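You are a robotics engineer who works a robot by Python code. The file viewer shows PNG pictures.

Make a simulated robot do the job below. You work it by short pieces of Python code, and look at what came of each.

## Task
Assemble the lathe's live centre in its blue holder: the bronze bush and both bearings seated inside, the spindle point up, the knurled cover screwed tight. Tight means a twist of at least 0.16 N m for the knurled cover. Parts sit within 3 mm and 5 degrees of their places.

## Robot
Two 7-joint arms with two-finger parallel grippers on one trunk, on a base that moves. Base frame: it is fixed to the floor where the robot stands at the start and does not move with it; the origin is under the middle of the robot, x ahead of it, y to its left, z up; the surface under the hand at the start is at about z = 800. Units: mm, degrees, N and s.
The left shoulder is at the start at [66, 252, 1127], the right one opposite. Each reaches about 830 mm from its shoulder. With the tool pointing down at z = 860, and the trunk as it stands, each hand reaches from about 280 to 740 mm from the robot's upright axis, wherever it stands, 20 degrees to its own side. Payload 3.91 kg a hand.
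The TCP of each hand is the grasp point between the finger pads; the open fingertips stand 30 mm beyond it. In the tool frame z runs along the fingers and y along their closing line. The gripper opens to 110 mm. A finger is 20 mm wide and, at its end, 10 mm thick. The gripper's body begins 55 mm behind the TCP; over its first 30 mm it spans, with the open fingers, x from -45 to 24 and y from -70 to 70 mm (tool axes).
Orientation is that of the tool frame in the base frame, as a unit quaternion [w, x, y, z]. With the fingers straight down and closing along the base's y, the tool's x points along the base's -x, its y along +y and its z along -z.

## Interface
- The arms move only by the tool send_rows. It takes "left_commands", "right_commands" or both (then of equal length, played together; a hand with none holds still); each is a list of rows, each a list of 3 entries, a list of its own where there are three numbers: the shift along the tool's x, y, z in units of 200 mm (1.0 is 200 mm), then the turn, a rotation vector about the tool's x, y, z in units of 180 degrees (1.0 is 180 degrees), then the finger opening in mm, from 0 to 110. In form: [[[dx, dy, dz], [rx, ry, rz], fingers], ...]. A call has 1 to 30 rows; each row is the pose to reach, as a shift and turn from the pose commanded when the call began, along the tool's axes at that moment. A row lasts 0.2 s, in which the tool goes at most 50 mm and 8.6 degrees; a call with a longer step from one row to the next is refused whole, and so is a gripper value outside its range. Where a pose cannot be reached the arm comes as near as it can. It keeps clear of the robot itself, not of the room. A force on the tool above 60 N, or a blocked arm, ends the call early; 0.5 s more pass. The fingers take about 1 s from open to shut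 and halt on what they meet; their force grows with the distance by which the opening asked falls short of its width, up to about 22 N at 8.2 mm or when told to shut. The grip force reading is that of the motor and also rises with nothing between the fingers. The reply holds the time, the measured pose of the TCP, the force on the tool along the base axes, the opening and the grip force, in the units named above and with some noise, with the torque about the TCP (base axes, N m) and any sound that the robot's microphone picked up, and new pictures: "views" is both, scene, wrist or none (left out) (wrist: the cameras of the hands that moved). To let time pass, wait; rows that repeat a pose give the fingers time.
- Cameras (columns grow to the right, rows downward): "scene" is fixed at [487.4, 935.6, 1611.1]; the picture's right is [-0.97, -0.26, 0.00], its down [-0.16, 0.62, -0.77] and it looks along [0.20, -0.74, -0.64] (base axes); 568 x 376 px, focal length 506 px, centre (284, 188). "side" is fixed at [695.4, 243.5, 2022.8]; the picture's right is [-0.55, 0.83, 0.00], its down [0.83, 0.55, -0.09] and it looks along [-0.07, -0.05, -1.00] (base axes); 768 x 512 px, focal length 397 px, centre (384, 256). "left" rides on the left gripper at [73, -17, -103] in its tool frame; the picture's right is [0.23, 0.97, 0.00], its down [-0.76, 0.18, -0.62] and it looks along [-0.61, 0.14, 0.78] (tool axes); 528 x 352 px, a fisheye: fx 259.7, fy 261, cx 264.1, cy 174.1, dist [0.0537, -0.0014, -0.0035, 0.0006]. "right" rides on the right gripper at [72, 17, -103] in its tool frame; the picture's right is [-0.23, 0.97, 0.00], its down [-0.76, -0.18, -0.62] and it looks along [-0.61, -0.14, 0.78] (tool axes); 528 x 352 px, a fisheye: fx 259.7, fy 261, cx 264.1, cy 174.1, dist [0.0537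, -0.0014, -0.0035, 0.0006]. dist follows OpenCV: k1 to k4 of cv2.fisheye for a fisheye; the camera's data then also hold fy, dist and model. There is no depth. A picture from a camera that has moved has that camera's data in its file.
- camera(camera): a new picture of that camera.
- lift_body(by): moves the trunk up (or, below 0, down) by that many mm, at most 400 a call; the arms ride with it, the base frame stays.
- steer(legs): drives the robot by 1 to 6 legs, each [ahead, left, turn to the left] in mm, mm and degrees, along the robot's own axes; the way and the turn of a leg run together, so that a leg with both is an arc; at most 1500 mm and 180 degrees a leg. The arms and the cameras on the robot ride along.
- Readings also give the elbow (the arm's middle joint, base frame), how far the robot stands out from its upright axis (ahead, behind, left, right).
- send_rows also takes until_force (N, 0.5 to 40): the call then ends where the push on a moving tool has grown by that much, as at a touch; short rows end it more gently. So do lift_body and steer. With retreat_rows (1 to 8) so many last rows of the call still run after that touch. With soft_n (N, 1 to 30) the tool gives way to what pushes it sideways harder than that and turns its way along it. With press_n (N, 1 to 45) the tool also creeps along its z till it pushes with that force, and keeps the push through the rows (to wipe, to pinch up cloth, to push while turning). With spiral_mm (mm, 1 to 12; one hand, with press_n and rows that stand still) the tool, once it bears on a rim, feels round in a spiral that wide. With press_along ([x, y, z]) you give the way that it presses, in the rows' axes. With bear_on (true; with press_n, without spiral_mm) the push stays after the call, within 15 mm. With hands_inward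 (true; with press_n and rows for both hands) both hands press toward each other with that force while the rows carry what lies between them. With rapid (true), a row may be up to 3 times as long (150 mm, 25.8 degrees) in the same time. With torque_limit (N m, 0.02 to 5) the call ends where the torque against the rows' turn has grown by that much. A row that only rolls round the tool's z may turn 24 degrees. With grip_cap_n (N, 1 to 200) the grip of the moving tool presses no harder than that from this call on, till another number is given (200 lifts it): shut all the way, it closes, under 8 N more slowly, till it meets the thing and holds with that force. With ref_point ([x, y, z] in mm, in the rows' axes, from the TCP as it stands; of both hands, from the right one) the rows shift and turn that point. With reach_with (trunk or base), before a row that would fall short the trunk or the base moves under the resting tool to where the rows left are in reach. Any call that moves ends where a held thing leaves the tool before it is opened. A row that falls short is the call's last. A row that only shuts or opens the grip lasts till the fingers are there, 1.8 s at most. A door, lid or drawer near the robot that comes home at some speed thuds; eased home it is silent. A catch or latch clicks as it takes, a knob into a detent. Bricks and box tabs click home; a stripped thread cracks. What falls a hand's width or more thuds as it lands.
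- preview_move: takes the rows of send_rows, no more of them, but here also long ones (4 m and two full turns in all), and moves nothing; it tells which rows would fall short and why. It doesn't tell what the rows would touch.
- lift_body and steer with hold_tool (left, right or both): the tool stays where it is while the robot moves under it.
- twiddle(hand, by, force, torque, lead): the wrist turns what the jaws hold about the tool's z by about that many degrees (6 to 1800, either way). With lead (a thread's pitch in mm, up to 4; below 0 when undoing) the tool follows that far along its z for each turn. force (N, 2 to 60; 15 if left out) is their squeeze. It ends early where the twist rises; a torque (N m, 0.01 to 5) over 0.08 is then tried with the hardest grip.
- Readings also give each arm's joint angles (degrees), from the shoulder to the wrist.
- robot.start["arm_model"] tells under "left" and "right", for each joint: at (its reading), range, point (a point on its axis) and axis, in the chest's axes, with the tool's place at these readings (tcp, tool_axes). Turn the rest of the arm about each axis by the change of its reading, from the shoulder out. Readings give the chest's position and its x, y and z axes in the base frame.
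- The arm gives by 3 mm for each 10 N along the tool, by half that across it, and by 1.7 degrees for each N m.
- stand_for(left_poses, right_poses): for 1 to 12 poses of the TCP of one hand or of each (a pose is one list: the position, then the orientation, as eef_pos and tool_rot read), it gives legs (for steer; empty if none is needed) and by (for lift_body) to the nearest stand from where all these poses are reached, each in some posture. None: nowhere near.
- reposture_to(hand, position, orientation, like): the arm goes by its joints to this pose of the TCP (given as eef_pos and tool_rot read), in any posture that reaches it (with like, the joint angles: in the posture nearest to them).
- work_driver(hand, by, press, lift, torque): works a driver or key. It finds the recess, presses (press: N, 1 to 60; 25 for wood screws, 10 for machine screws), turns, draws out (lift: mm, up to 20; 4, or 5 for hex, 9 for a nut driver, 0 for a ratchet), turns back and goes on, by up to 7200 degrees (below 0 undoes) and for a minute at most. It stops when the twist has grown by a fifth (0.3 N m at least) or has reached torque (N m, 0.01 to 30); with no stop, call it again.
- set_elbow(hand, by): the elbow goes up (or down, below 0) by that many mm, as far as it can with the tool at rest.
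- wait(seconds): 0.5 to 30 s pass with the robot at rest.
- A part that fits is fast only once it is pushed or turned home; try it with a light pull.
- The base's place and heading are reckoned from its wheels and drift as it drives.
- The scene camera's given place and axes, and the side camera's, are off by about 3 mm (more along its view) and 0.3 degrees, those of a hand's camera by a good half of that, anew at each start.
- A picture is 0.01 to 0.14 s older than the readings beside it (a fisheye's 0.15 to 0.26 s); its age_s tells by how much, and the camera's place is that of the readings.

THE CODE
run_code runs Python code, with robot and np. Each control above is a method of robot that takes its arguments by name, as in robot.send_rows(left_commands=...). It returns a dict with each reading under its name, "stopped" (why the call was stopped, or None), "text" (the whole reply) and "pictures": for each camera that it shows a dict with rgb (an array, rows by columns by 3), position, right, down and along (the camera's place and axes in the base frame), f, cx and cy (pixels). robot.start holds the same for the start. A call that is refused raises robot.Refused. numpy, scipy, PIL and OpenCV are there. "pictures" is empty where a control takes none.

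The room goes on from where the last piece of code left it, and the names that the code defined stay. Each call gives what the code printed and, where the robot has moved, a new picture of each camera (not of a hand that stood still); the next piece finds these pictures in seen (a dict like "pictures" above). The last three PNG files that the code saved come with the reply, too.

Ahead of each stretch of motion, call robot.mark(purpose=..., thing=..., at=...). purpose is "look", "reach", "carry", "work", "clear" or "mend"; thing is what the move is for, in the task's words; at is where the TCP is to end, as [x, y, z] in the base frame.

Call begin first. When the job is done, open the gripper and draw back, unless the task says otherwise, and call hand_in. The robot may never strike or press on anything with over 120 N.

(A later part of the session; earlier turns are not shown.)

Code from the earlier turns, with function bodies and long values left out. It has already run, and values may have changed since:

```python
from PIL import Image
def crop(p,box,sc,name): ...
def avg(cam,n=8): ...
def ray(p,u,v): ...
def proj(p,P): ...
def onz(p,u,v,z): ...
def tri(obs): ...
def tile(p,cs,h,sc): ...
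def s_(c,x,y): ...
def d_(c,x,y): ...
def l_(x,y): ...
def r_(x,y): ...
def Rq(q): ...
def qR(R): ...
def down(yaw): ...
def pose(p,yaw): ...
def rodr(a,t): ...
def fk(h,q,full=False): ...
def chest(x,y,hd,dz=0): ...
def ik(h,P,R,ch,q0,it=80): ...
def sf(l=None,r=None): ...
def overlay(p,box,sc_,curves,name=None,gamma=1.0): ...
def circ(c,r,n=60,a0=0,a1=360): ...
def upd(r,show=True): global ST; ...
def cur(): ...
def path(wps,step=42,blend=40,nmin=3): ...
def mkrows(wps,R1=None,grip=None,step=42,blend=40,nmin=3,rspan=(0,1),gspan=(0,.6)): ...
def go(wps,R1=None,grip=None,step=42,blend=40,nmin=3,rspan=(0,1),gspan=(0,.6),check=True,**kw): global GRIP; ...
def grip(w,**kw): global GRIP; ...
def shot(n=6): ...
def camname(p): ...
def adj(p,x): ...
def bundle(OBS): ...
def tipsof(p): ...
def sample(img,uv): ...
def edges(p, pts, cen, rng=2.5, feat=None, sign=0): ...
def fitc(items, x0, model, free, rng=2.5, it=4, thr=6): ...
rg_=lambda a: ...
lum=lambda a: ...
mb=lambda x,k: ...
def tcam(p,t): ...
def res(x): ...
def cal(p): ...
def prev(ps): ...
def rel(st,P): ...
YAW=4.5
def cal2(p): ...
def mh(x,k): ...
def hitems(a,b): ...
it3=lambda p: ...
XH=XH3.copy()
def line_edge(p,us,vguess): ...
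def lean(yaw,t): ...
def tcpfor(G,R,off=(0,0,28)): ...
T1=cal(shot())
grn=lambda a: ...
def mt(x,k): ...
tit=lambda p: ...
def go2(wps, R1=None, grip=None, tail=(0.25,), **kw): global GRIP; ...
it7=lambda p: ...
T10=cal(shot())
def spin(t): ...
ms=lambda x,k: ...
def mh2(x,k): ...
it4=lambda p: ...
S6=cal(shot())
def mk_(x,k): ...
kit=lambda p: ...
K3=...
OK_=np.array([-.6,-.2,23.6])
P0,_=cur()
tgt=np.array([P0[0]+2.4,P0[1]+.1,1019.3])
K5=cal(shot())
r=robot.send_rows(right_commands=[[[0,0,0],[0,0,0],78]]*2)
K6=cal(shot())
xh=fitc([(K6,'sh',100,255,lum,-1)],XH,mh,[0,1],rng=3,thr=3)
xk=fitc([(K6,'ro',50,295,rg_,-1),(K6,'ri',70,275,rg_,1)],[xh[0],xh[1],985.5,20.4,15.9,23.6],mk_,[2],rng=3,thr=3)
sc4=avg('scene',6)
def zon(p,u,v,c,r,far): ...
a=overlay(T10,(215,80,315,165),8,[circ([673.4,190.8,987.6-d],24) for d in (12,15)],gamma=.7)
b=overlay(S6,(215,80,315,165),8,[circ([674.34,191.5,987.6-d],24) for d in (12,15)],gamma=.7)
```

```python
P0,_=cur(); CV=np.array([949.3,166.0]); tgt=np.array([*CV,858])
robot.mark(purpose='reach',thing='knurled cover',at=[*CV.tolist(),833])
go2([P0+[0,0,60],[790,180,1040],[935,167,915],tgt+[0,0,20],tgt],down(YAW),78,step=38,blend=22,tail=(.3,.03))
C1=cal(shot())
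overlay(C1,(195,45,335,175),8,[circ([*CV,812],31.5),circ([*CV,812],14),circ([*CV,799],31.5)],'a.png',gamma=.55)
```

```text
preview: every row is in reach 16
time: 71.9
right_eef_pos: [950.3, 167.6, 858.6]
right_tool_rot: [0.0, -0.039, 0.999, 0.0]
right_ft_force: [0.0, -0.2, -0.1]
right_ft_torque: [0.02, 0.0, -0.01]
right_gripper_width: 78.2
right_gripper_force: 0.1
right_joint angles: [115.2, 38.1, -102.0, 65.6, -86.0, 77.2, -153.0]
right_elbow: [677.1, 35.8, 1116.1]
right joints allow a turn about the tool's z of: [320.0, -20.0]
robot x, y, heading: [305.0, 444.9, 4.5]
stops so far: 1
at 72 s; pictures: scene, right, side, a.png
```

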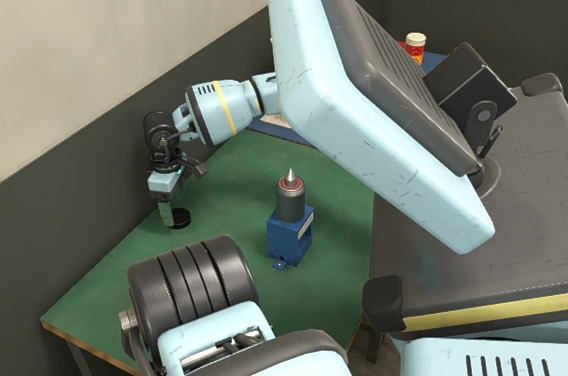

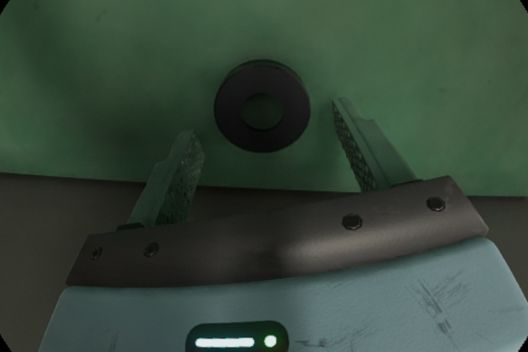

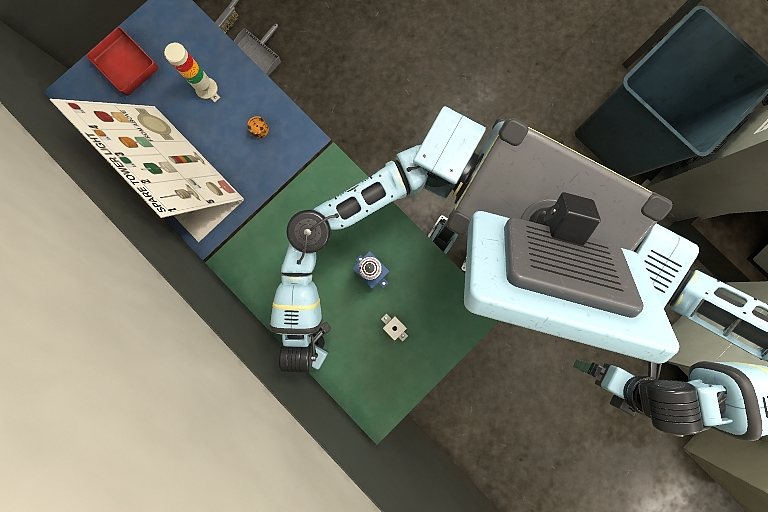

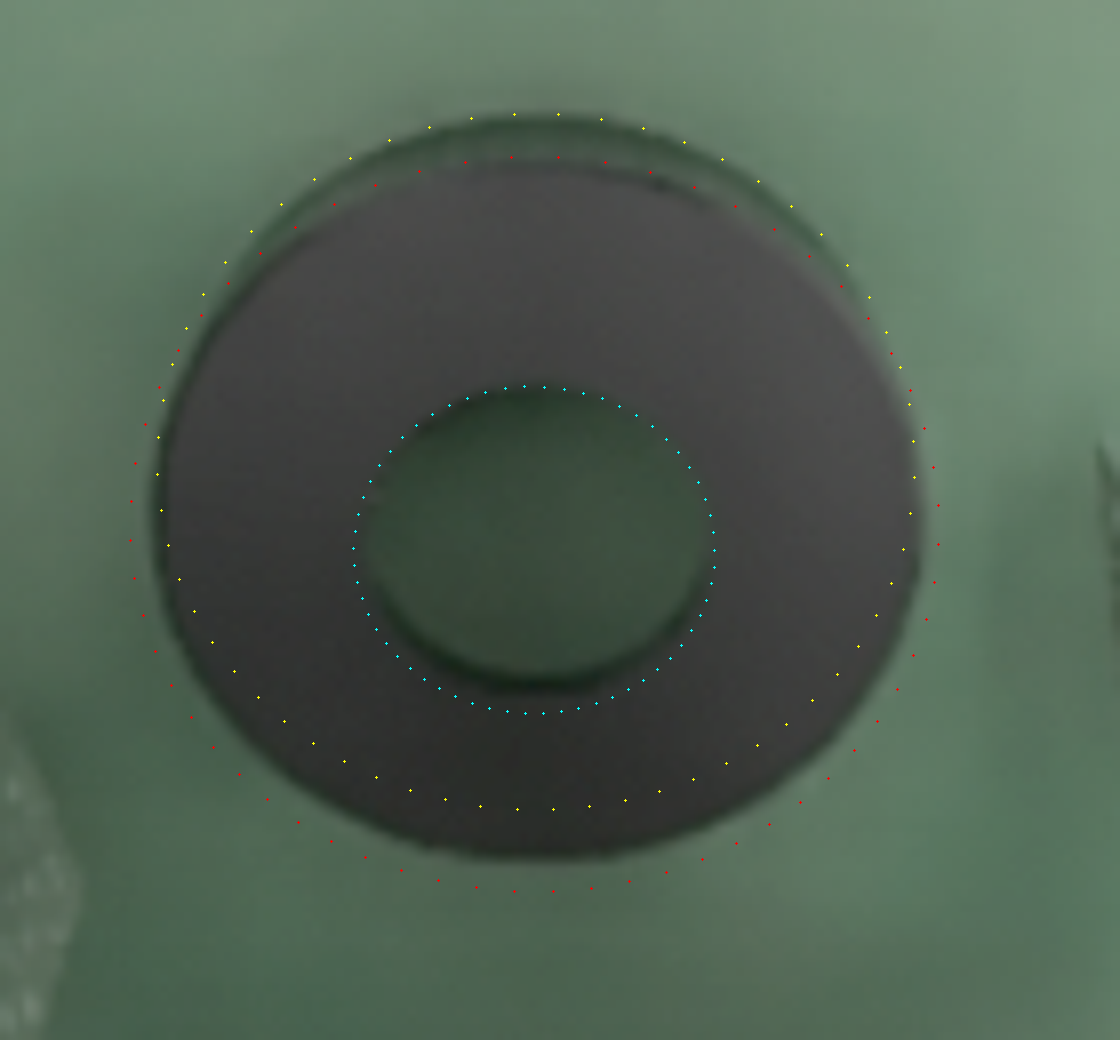

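```python
gch=lambda a:a[...,1]
cit=lambda p:[(p,'top',-90,80,gch,1),(p,'top',130,220,rg_,-1),(p,'bot',125,220,gch,1)]
for z in (809,815,812):
    c=onz(C1,262,112.3,z); xc=fitc(cit(C1),[*c,30,14,13.3],mt,[0,1,3,4],rng=3,thr=1.5)
tgt=np.array([xc[0],xc[1],832.5])
robot.mark(purpose='reach',thing='knurled cover',at=tgt.tolist())
go2([tgt],down(YAW),70,step=10,tail=(.15,))
C2=cal(shot())
c=onz(C2,264,137,812); xc2=fitc(cit(C2),[*c,*xc[3:]],mt,[0,1,2],rng=4,thr=1.5,it=5)
o_=C2['R'].inv().apply(xc2[:3]-C2['P']); print(o_)
if abs(o_[0])<2 and abs(o_[1])<2.5 and 18<o_[2]<24:
    grip(0); C2=cal(shot()); xc2=fitc(cit(C2),xc2,mt,[0,1,2],rng=3,thr=1.5); print(C2['R'].inv().apply(xc2[:3]-C2['P']))
overlay(C2,(190,65,340,195),8,[circ(*mt(xc2,k)) for k in('top','bot','in')],'a.png',gamma=.55)
```

```text
fit [949.5  166.2  809.    30.62  14.37  13.3 ] rms 0.17 n 87
fit [946.74 166.66 815.    29.39  13.93  13.3 ] rms 0.18 n 87
fit [948.12 166.43 812.    30.02  14.05  13.3 ] rms 0.18 n 87
preview: every row is in reach 5
time: 73.2
right_eef_pos: [949.9, 163.8, 833.9]
right_tool_rot: [0.0, -0.039, 0.999, 0.0]
right_ft_force: [0.3, -0.8, 0.0]
right_ft_torque: [-0.01, -0.01, -0.02]
right_gripper_width: 70.4
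right_gripper_force: 0.1
right_joint angles: [112.6, 37.7, -102.2, 64.3, -86.8, 74.8, -153.6]
right_elbow: [679.8, 39.3, 1102.9]
right joints allow a turn about the tool's z of: [320.0, -10.0]
robot x, y, heading: [305.0, 444.9, 4.5]
stops so far: 1
fit [949.52 165.28 813.53  30.02  14.05  13.3 ] rms 0.26 n 87
[ 0.26745934  1.50084582 20.36573926]
time: 74.2
right_eef_pos: [949.8, 163.8, 833.8]
right_tool_rot: [0.0, -0.039, 0.999, 0.001]
right_ft_force: [0.3, -0.1, -0.1]
right_mean force: [0.01, -0.02, -0.02]
right_ft_torque: [0.07, 0.04, 0.03]
right_gripper_width: 59.5
right_gripper_force: 21.9
right_joint angles: [112.6, 37.8, -102.2, 64.3, -86.8, 74.8, -153.6]
right_elbow: [681.1, 38.3, 1101.8]
right joints allow a turn about the tool's z of: [320.0, -10.0]
robot x, y, heading: [305.0, 444.9, 4.5]
stops so far: 1
fit [949.69 163.75 813.42  30.02  14.05  13.3 ] rms 0.25 n 86
[ 0.11438897 -0.08524006 20.37862599]
at 74 s; pictures: scene, right, side, a.png
```

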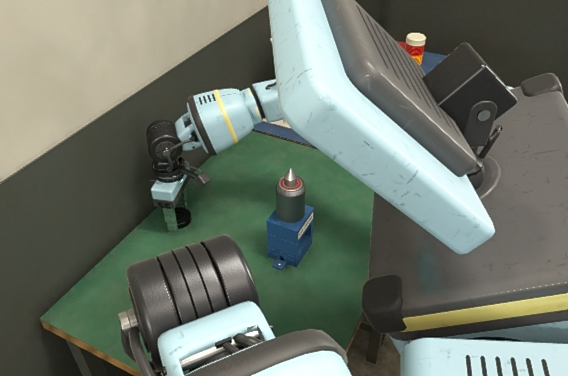

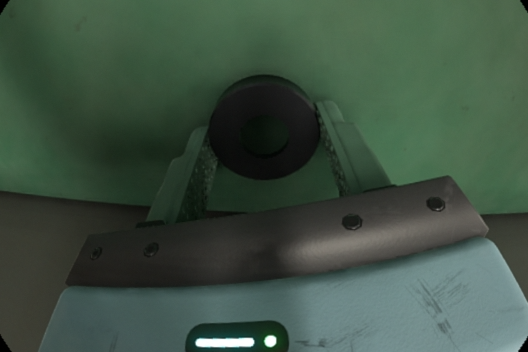

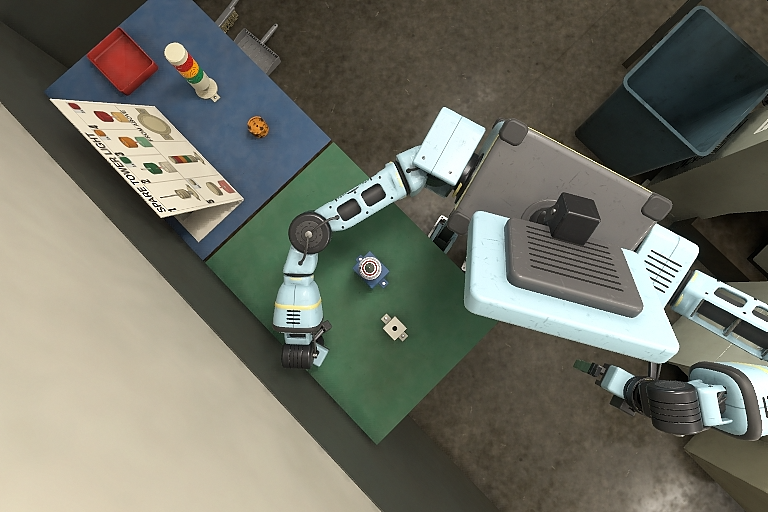

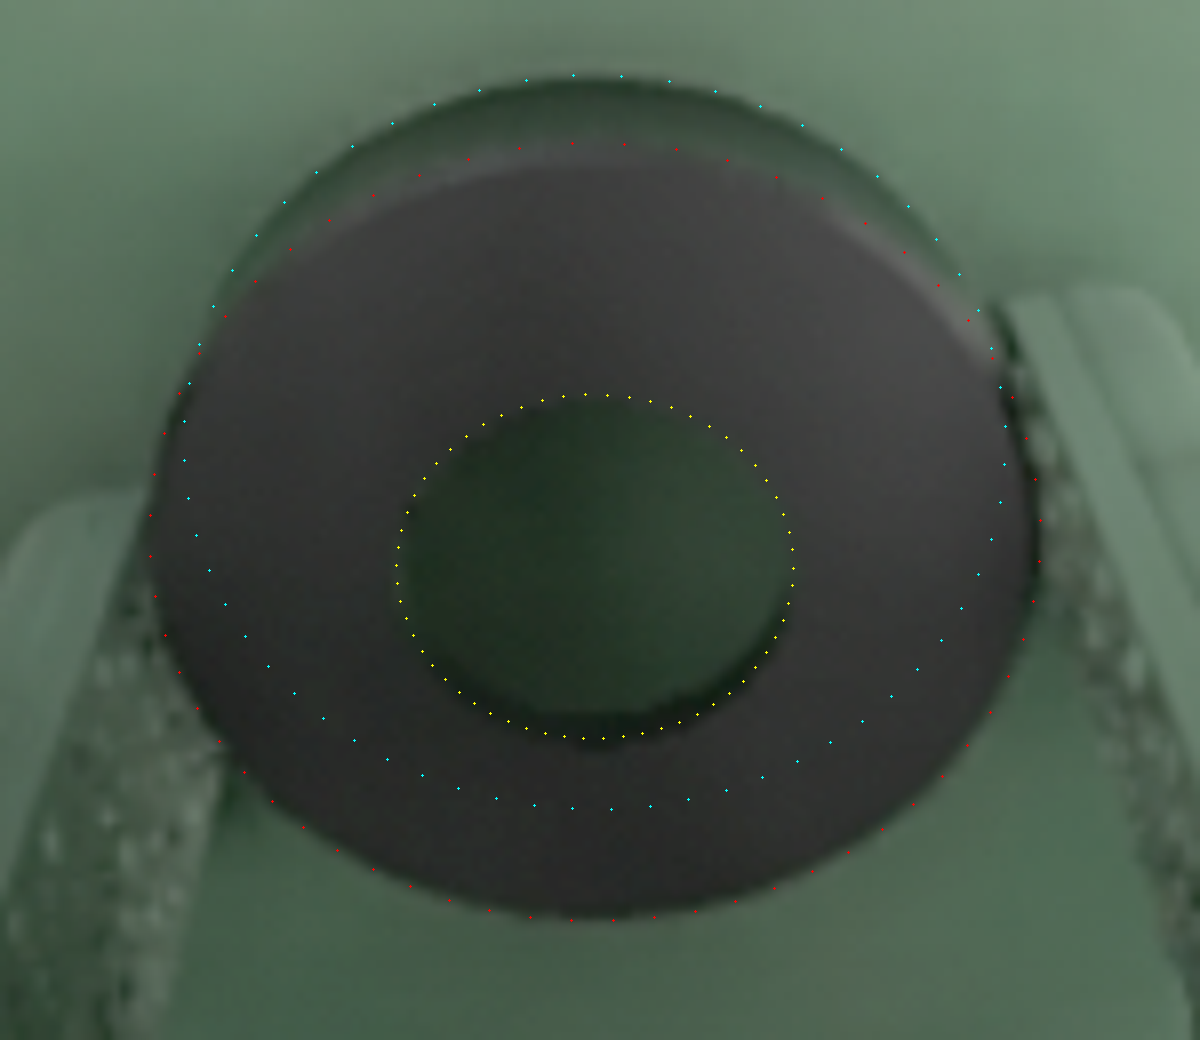

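```python
OC=np.array([.1,-.1,20.4]); P0,_=cur(); tgt=np.array([673.4,190.5,1047]); Y2=54
robot.mark(purpose='carry',thing='knurled cover',at=tgt.tolist())
go2([P0+[-3,0,45],[760,183,1080],tgt+[0,0,42],tgt],down(Y2),None,step=36,blend=22,rspan=(.25,.97),tail=(.3,.05,0.005))
C3=cal(shot())
def cit2(p,y): return [(p,'top',-85+y,75+y,gch,1),(p,'bot',130+y,215+y,gch,1)]
c=C3['P']+C3['R'].apply(OC)
xc3=fitc(cit2(C3,Y2-4.5),[*c,*xc[3:]],mt,[0,1],rng=2,thr=1.5); print(c)
xh=fitc([(C3,'sh',115+Y2,225+Y2,lum,-1)],XH,mh,[0,1],rng=4,thr=3)
print('offset',xh[:2]-c[:2])
overlay(C3,(190,45,340,185),8,[circ(*mt(xc3,'top')),circ(*mh(xh,'rim')),circ(*mh(xh,'sh')),np.array([[*xh[:2],1023.3]])],'a.png',gamma=.6)
sc4=avg('scene',6); crop(sc4,(262,135,322,210),14,'c.png')
```

```text
preview: every row is in reach 18
time: 77.9
right_eef_pos: [672.7, 192.2, 1044.9]
right_tool_rot: [-0.001, -0.453, 0.891, -0.003]
right_ft_force: [-0.2, -0.7, -0.8]
right_ft_torque: [0.0, 0.01, 0.01]
right_gripper_width: 59.5
right_gripper_force: 22.4
right_joint angles: [139.6, 67.4, -92.1, 134.7, -71.1, 97.3, -161.3]
right_elbow: [552.7, -88.6, 1186.7]
right joints allow a turn about the tool's z of: [330.0, -10.0]
robot x, y, heading: [305.0, 444.9, 4.5]
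stops so far: 1
fit [ 672.85  191.72 1024.5    30.02   14.05   13.3 ] rms 0.31 n 60
[ 672.74098849  191.93262817 1024.50130317]
fit [675.01 191.57 987.6   24.64  12.07  30.15  29.31  13.04  20.35  68.55
  10.96  16.64  24.66] rms 0.14 n 24
offset [ 2.27156416 -0.36136028]
at 78 s; pictures: scene, right, side, a.png, c.png
```

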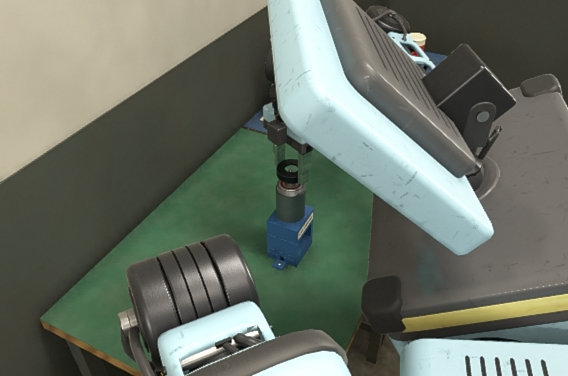

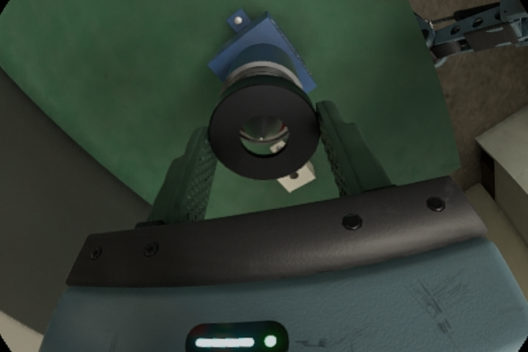

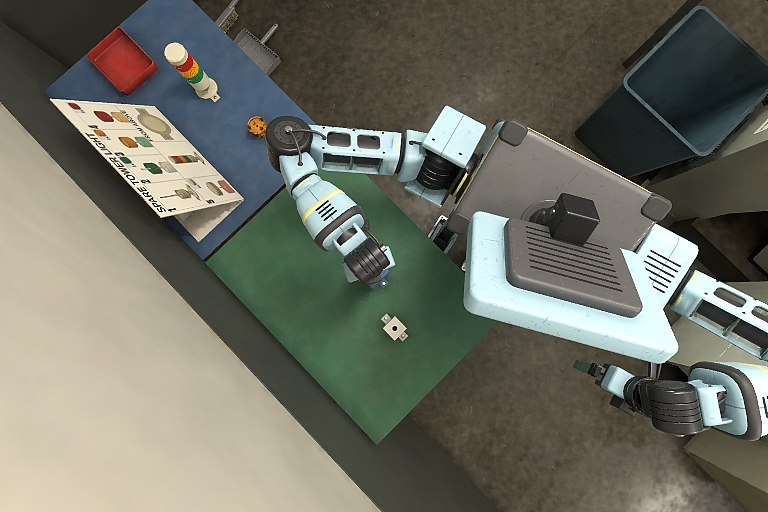

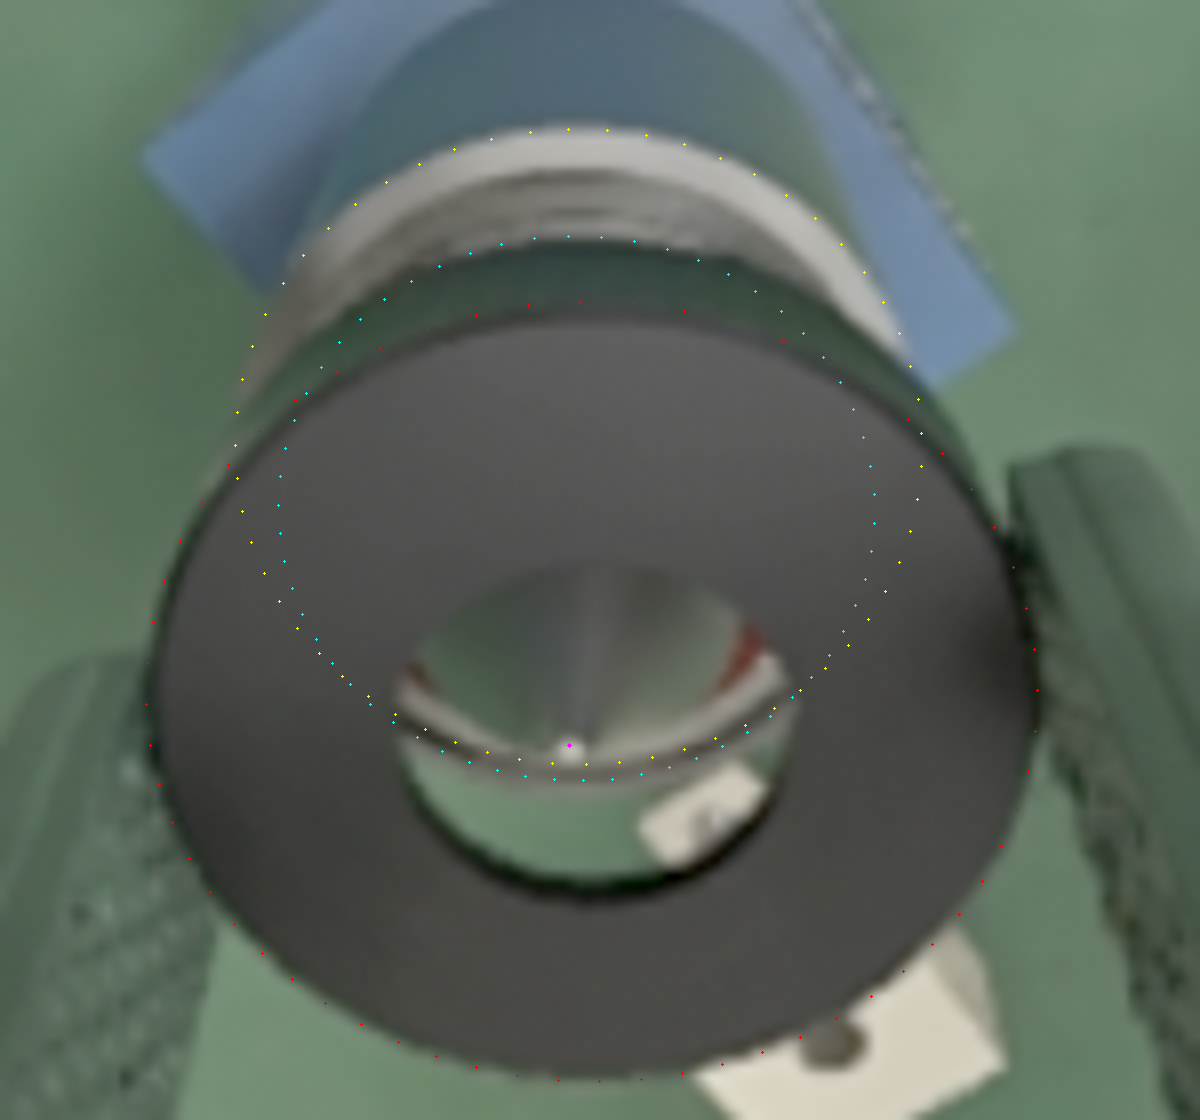

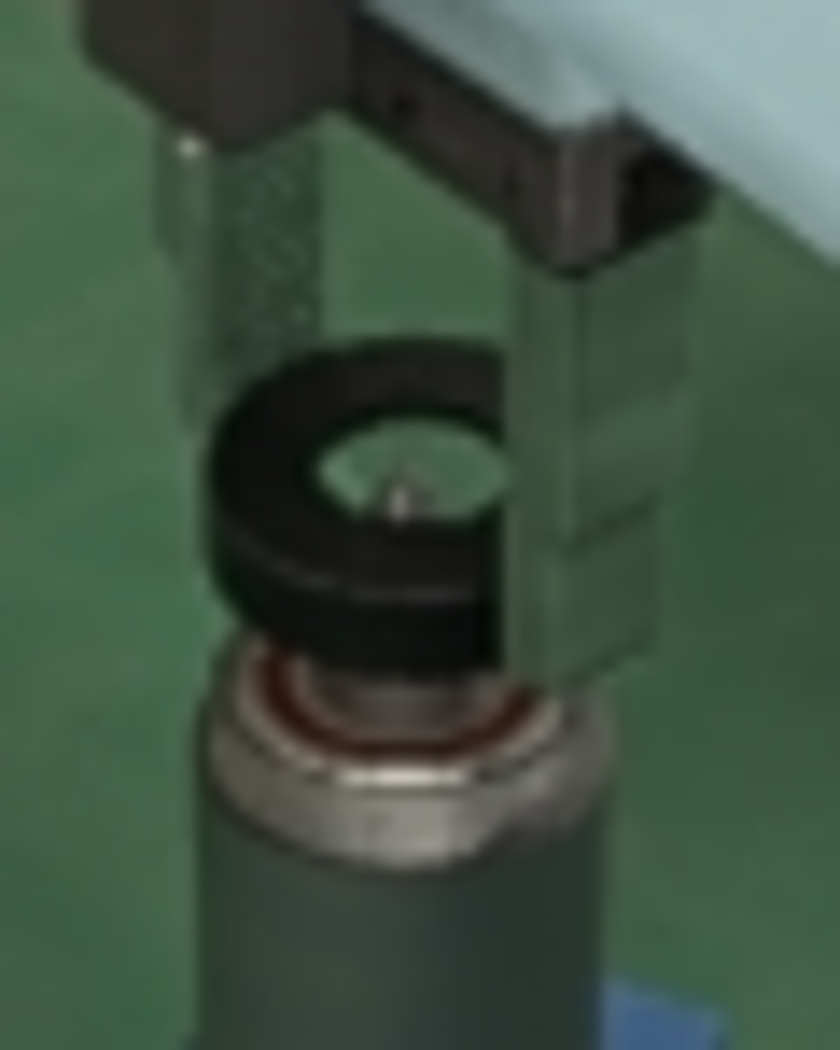

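```python
P0,_=cur(); tgt=np.array([P0[0]+2.1,P0[1]-.25,1008.5])
robot.mark(purpose='carry',thing='knurled cover',at=tgt.tolist())
go2([[tgt[0],tgt[1],1040],tgt],None,None,step=3.5,blend=2,until_force=4,tail=())
C4=cal(shot())
c=C4['P']+C4['R'].apply(OC)
overlay(C4,(190,45,340,185),8,[circ(c,30),circ(c-[0,0,14],30),np.array([[*c[:2],1023.3]])],'a.png',gamma=.6)
sc4=avg('scene',6); crop(sc4,(262,140,322,215),14,'c.png')
rows=[[[0,0,0],[0,0,a/180],0] for a in np.arange(20,331,20)]
print(robot.preview_move(right_commands=rows)['text'])
```

```text
preview: every row is in reach 14
time: 80.9
right_eef_pos: [674.1, 192.4, 1014.7]
right_tool_rot: [0.0, -0.453, 0.891, -0.004]
right_ft_force: [0.4, 0.4, 0.2]
right_ft_torque: [-0.05, -0.04, -0.02]
right_gripper_width: 59.5
right_gripper_force: 22.3
right_joint angles: [135.5, 68.1, -93.6, 136.1, -76.1, 94.6, -161.2]
right_elbow: [553.7, -88.7, 1174.8]
right joints allow a turn about the tool's z of: [330.0, -10.0]
robot x, y, heading: [305.0, 444.9, 4.5]
stops so far: 1
stopped in row 13 (right hand): the force on the tool changed by as much as was asked; the commanded pose now lies on the row's line, as far along as the tool got
every row is in reach
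at 81 s; pictures: scene, right, side, a.png, c.png
```

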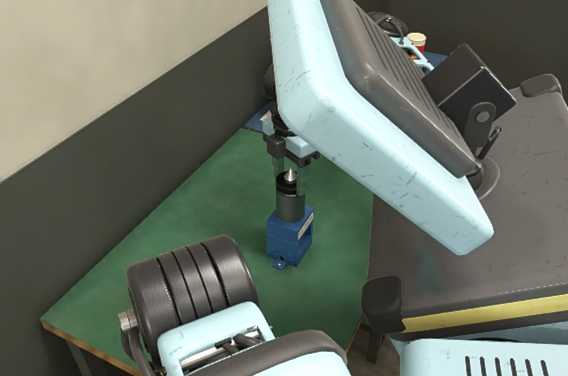

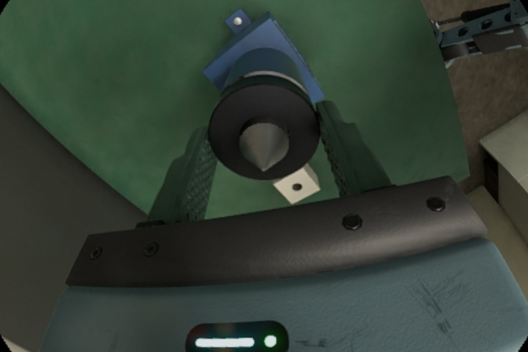

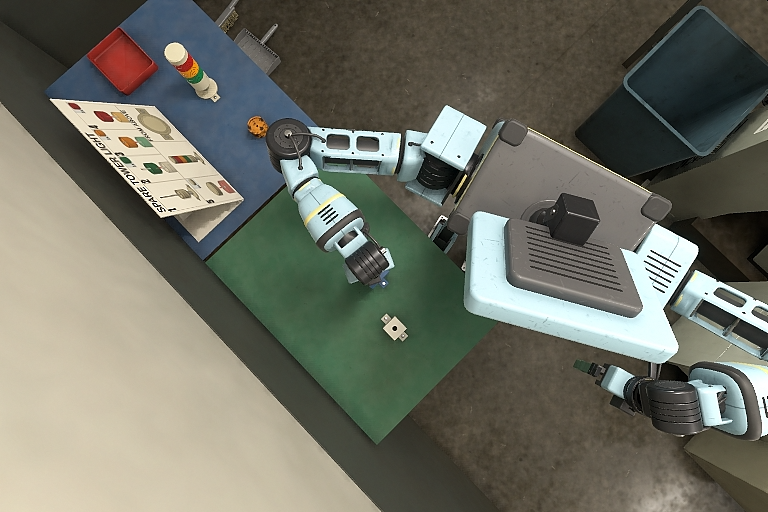

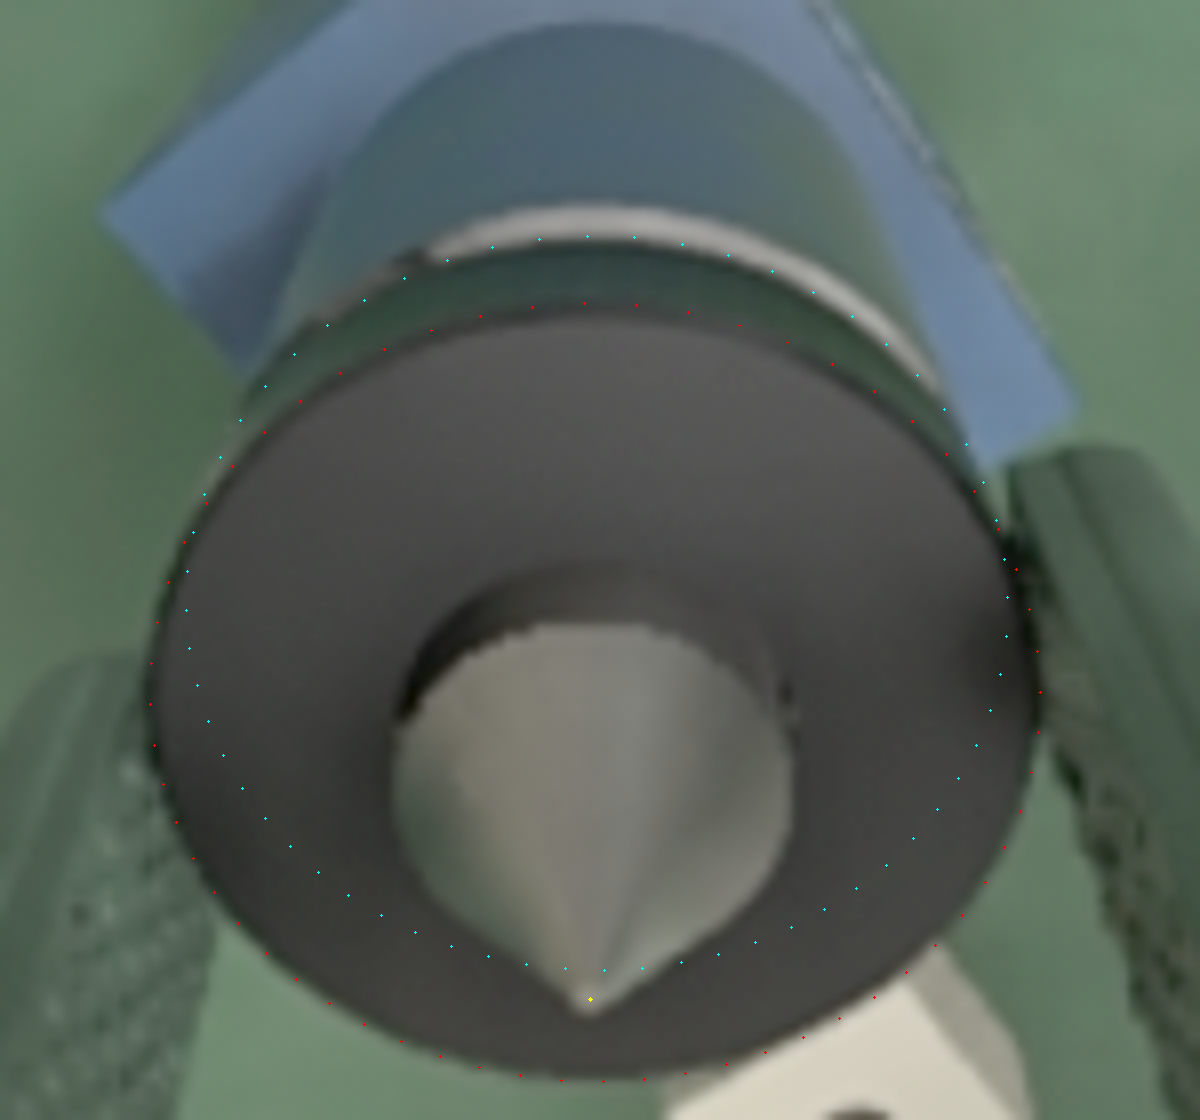

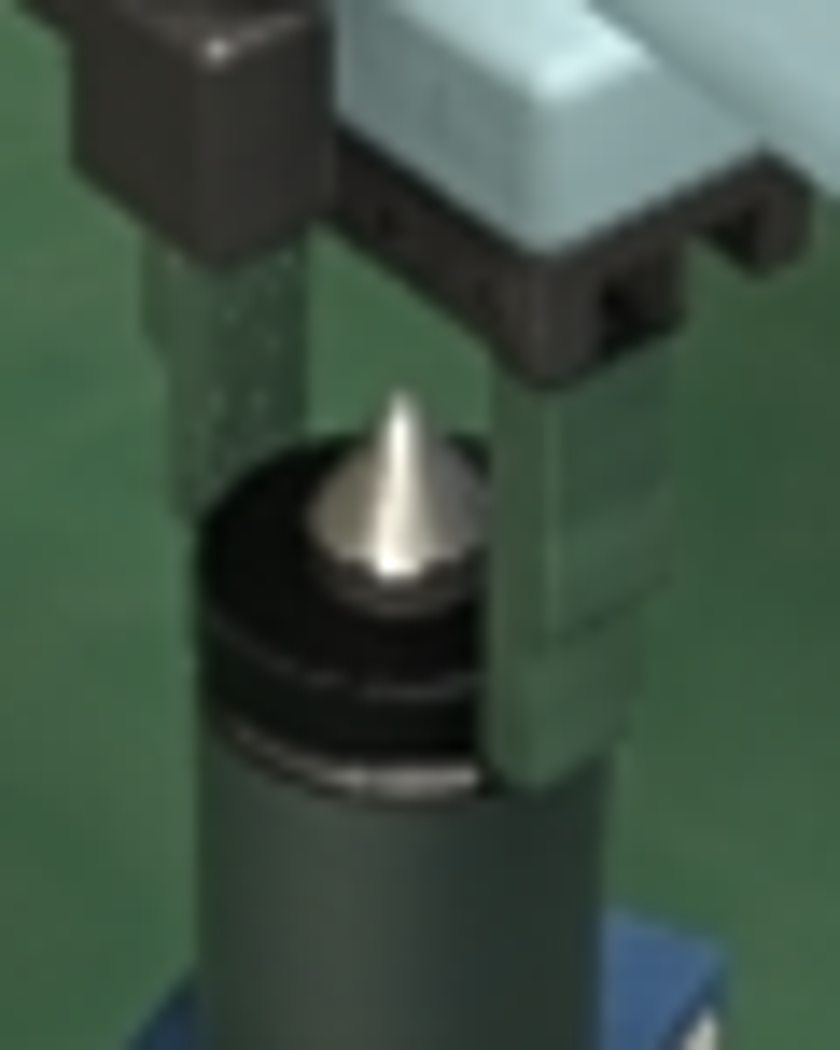

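```python
robot.mark(purpose='work',thing='knurled cover',at=[674.1,192.4,1011])
ang=np.cumsum([5,10]+[15]*13+[11]+[8]*13)
print(ang[-1],len(ang))
r=robot.send_rows(right_commands=[[[0,0,0],[0,0,float(a)/180],0] for a in ang],press_n=4,torque_limit=0.14); upd(r)
C5=cal(shot())
c=C5['P']+C5['R'].apply(OC)
overlay(C5,(190,45,340,185),8,[circ(c,30),circ(c-[0,0,14],30),np.array([[*c[:2],1023.3]])],'a.png',gamma=.6)
sc4=avg('scene',6); crop(sc4,(262,140,322,215),14,'c.png')
```

```text
325 29
time: 87.2
right_eef_pos: [673.2, 191.4, 1012.5]
right_tool_rot: [-0.002, -0.701, 0.713, -0.004]
right_ft_force: [-1.3, -3.0, 1.8]
right_ft_torque: [-0.05, 0.02, 0.05]
right_gripper_width: 59.2
right_gripper_force: 21.7
right_joint angles: [130.4, 68.1, -88.4, 136.3, -77.0, 96.3, 164.2]
right_elbow: [556.0, -90.2, 1162.9]
right joints allow a turn about the tool's z of: [10.0, -330.0]
robot x, y, heading: [305.0, 444.9, 4.5]
stops so far: 1
at 87 s; pictures: scene, right, side, a.png, c.png
```

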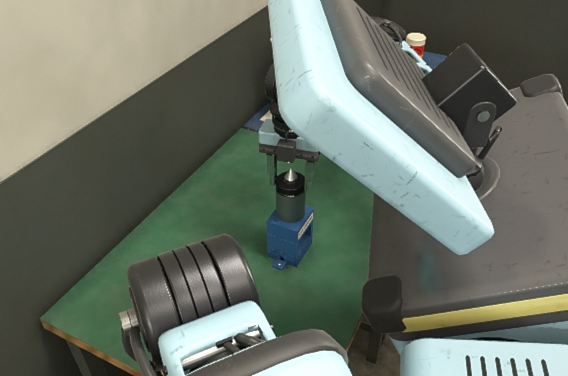

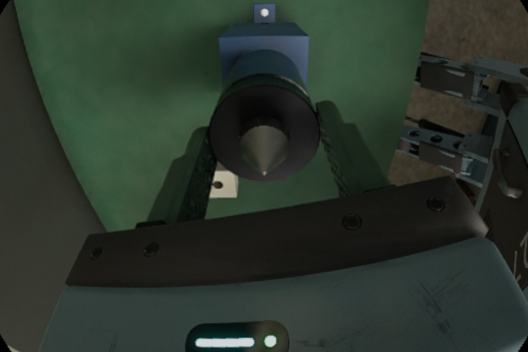

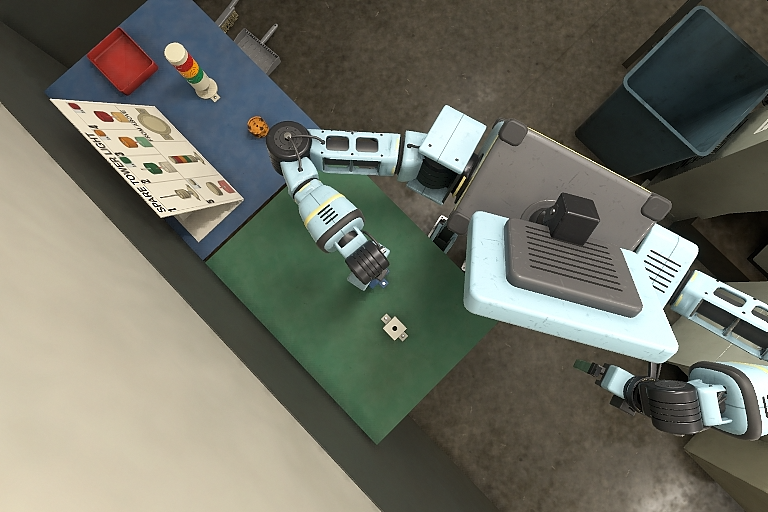

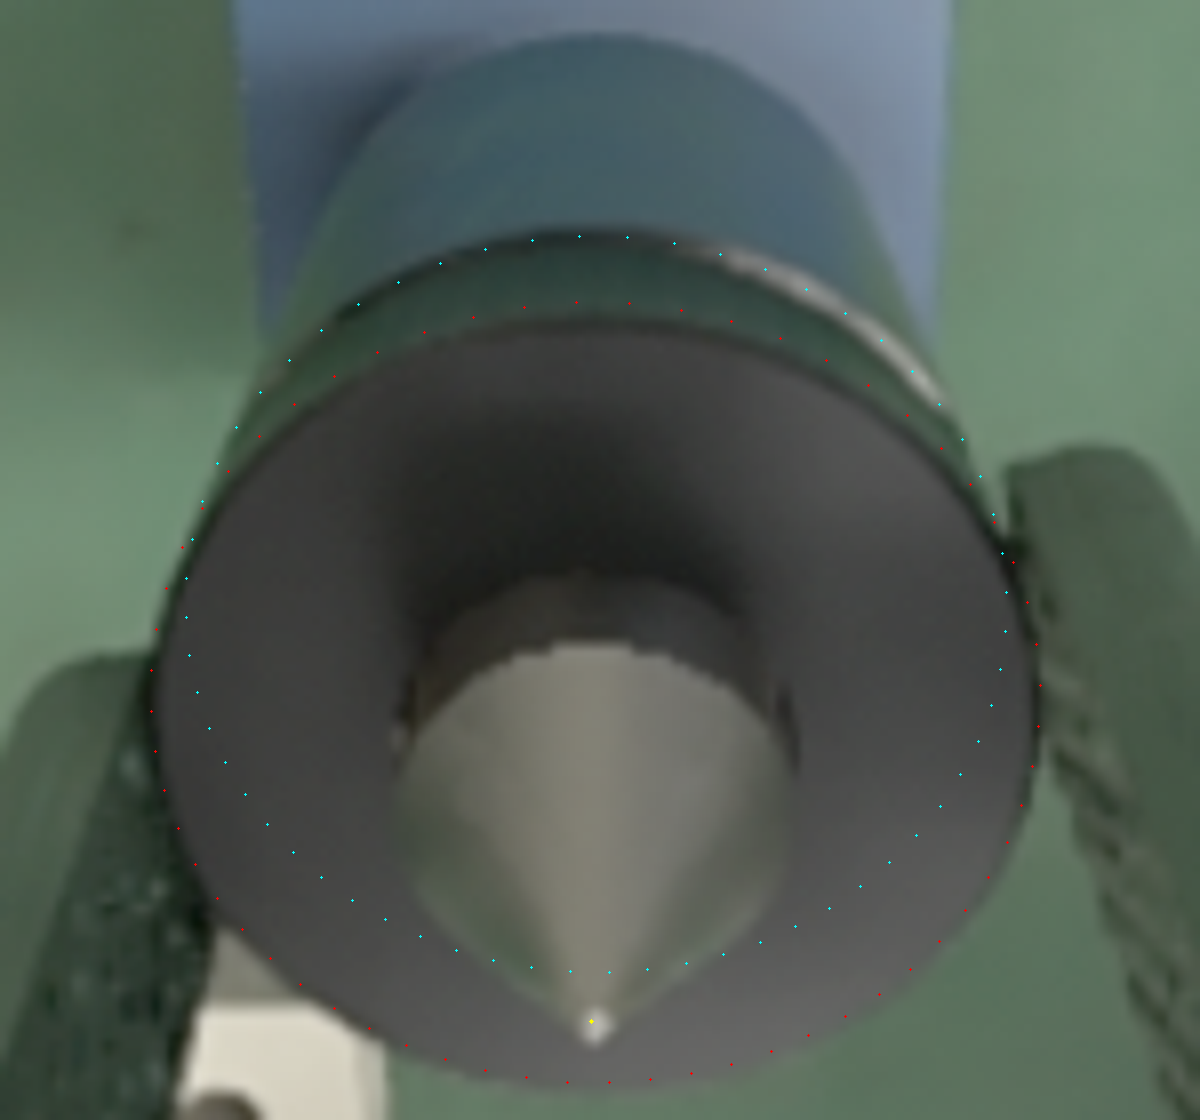

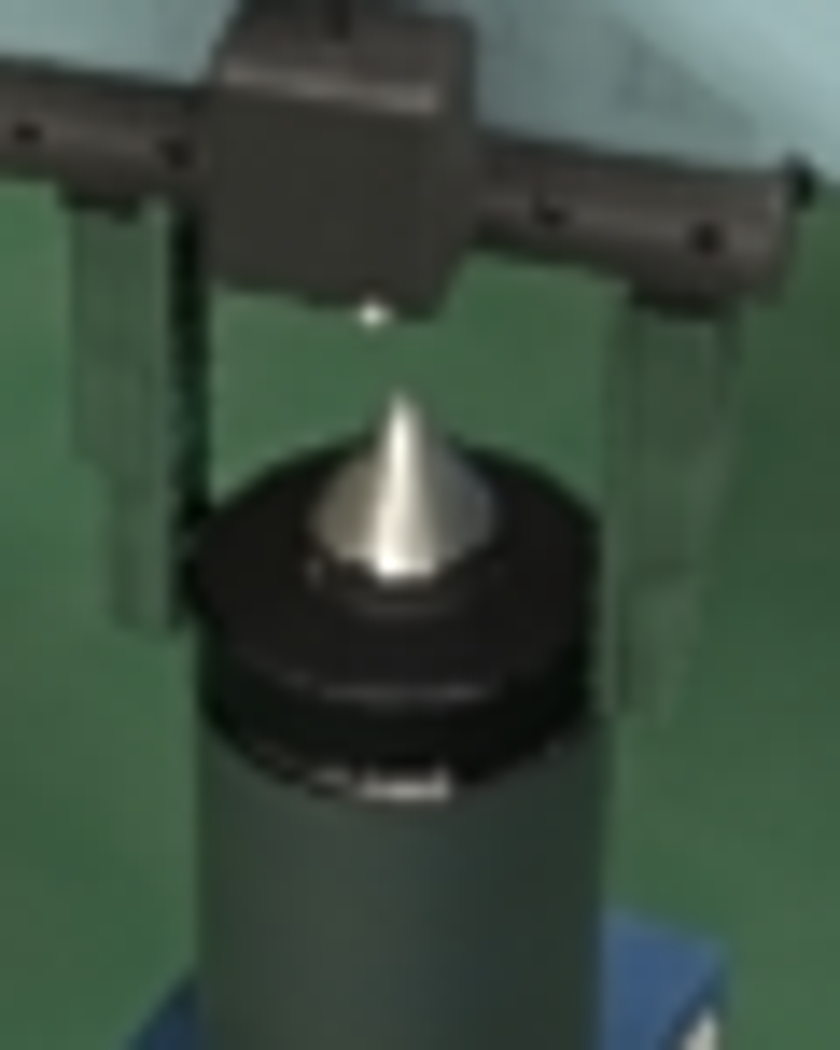

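```python
robot.mark(purpose='work',thing='knurled cover',at=[673.2,191.4,1011])
back=np.cumsum([10]+[23.5]*13+[9.5]); print(back[-1])
def rewind(back):
    rows=[[[0,0,0],[0,0,0],69]]+[[[0,0,0],[0,0,-float(a)/180],69] for a in back]+[[[0,0,0],[0,0,-float(back[-1])/180],0]]
    return upd(robot.send_rows(right_commands=rows))
r=rewind(back)
assert not r['stopped'] and r['right_gripper_width']>57
ang=np.cumsum([6]+[11]*29)
r=robot.send_rows(right_commands=[[[0,0,0],[0,0,float(a)/180],0] for a in ang],press_n=3,torque_limit=0.12); upd(r)
C6=cal(shot())
c=C6['P']+C6['R'].apply(OC)
overlay(C6,(190,45,340,185),8,[circ(c,30),circ(c-[0,0,14],30),np.array([[*c[:2],1023.3]])],'a.png',gamma=.6)
sc4=avg('scene',6); crop(sc4,(262,140,322,215),14,'c.png')
```

```text
325.0
time: 92.5
right_eef_pos: [673.7, 192.2, 1012.6]
right_tool_rot: [0.003, -0.455, 0.891, 0.0]
right_ft_force: [0.3, -0.8, 0.1]
right_ft_torque: [0.01, 0.0, 0.0]
right_gripper_width: 58.9
right_gripper_force: 21.7
right_joint angles: [117.0, 67.8, -73.6, 136.4, -78.6, 100.9, -160.2]
right_elbow: [561.9, -88.7, 1136.8]
right joints allow a turn about the tool's z of: [330.0, -10.0]
robot x, y, heading: [305.0, 444.9, 4.5]
stops so far: 1
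time: 98.9
right_eef_pos: [672.9, 193.4, 1010.5]
right_tool_rot: [-0.001, -0.7, 0.714, -0.001]
right_ft_force: [-1.6, -0.5, 2.8]
right_ft_torque: [-0.06, 0.26, 0.03]
right_gripper_width: 58.6
right_gripper_force: 21.9
right_joint angles: [114.8, 67.4, -71.5, 136.3, -78.9, 101.9, 165.6]
right_elbow: [566.4, -87.8, 1130.7]
right joints allow a turn about the tool's z of: [0.0, -340.0]
robot x, y, heading: [305.0, 444.9, 4.5]
stops so far: 1
at 99 s; pictures: scene, side, a.png, c.png
```

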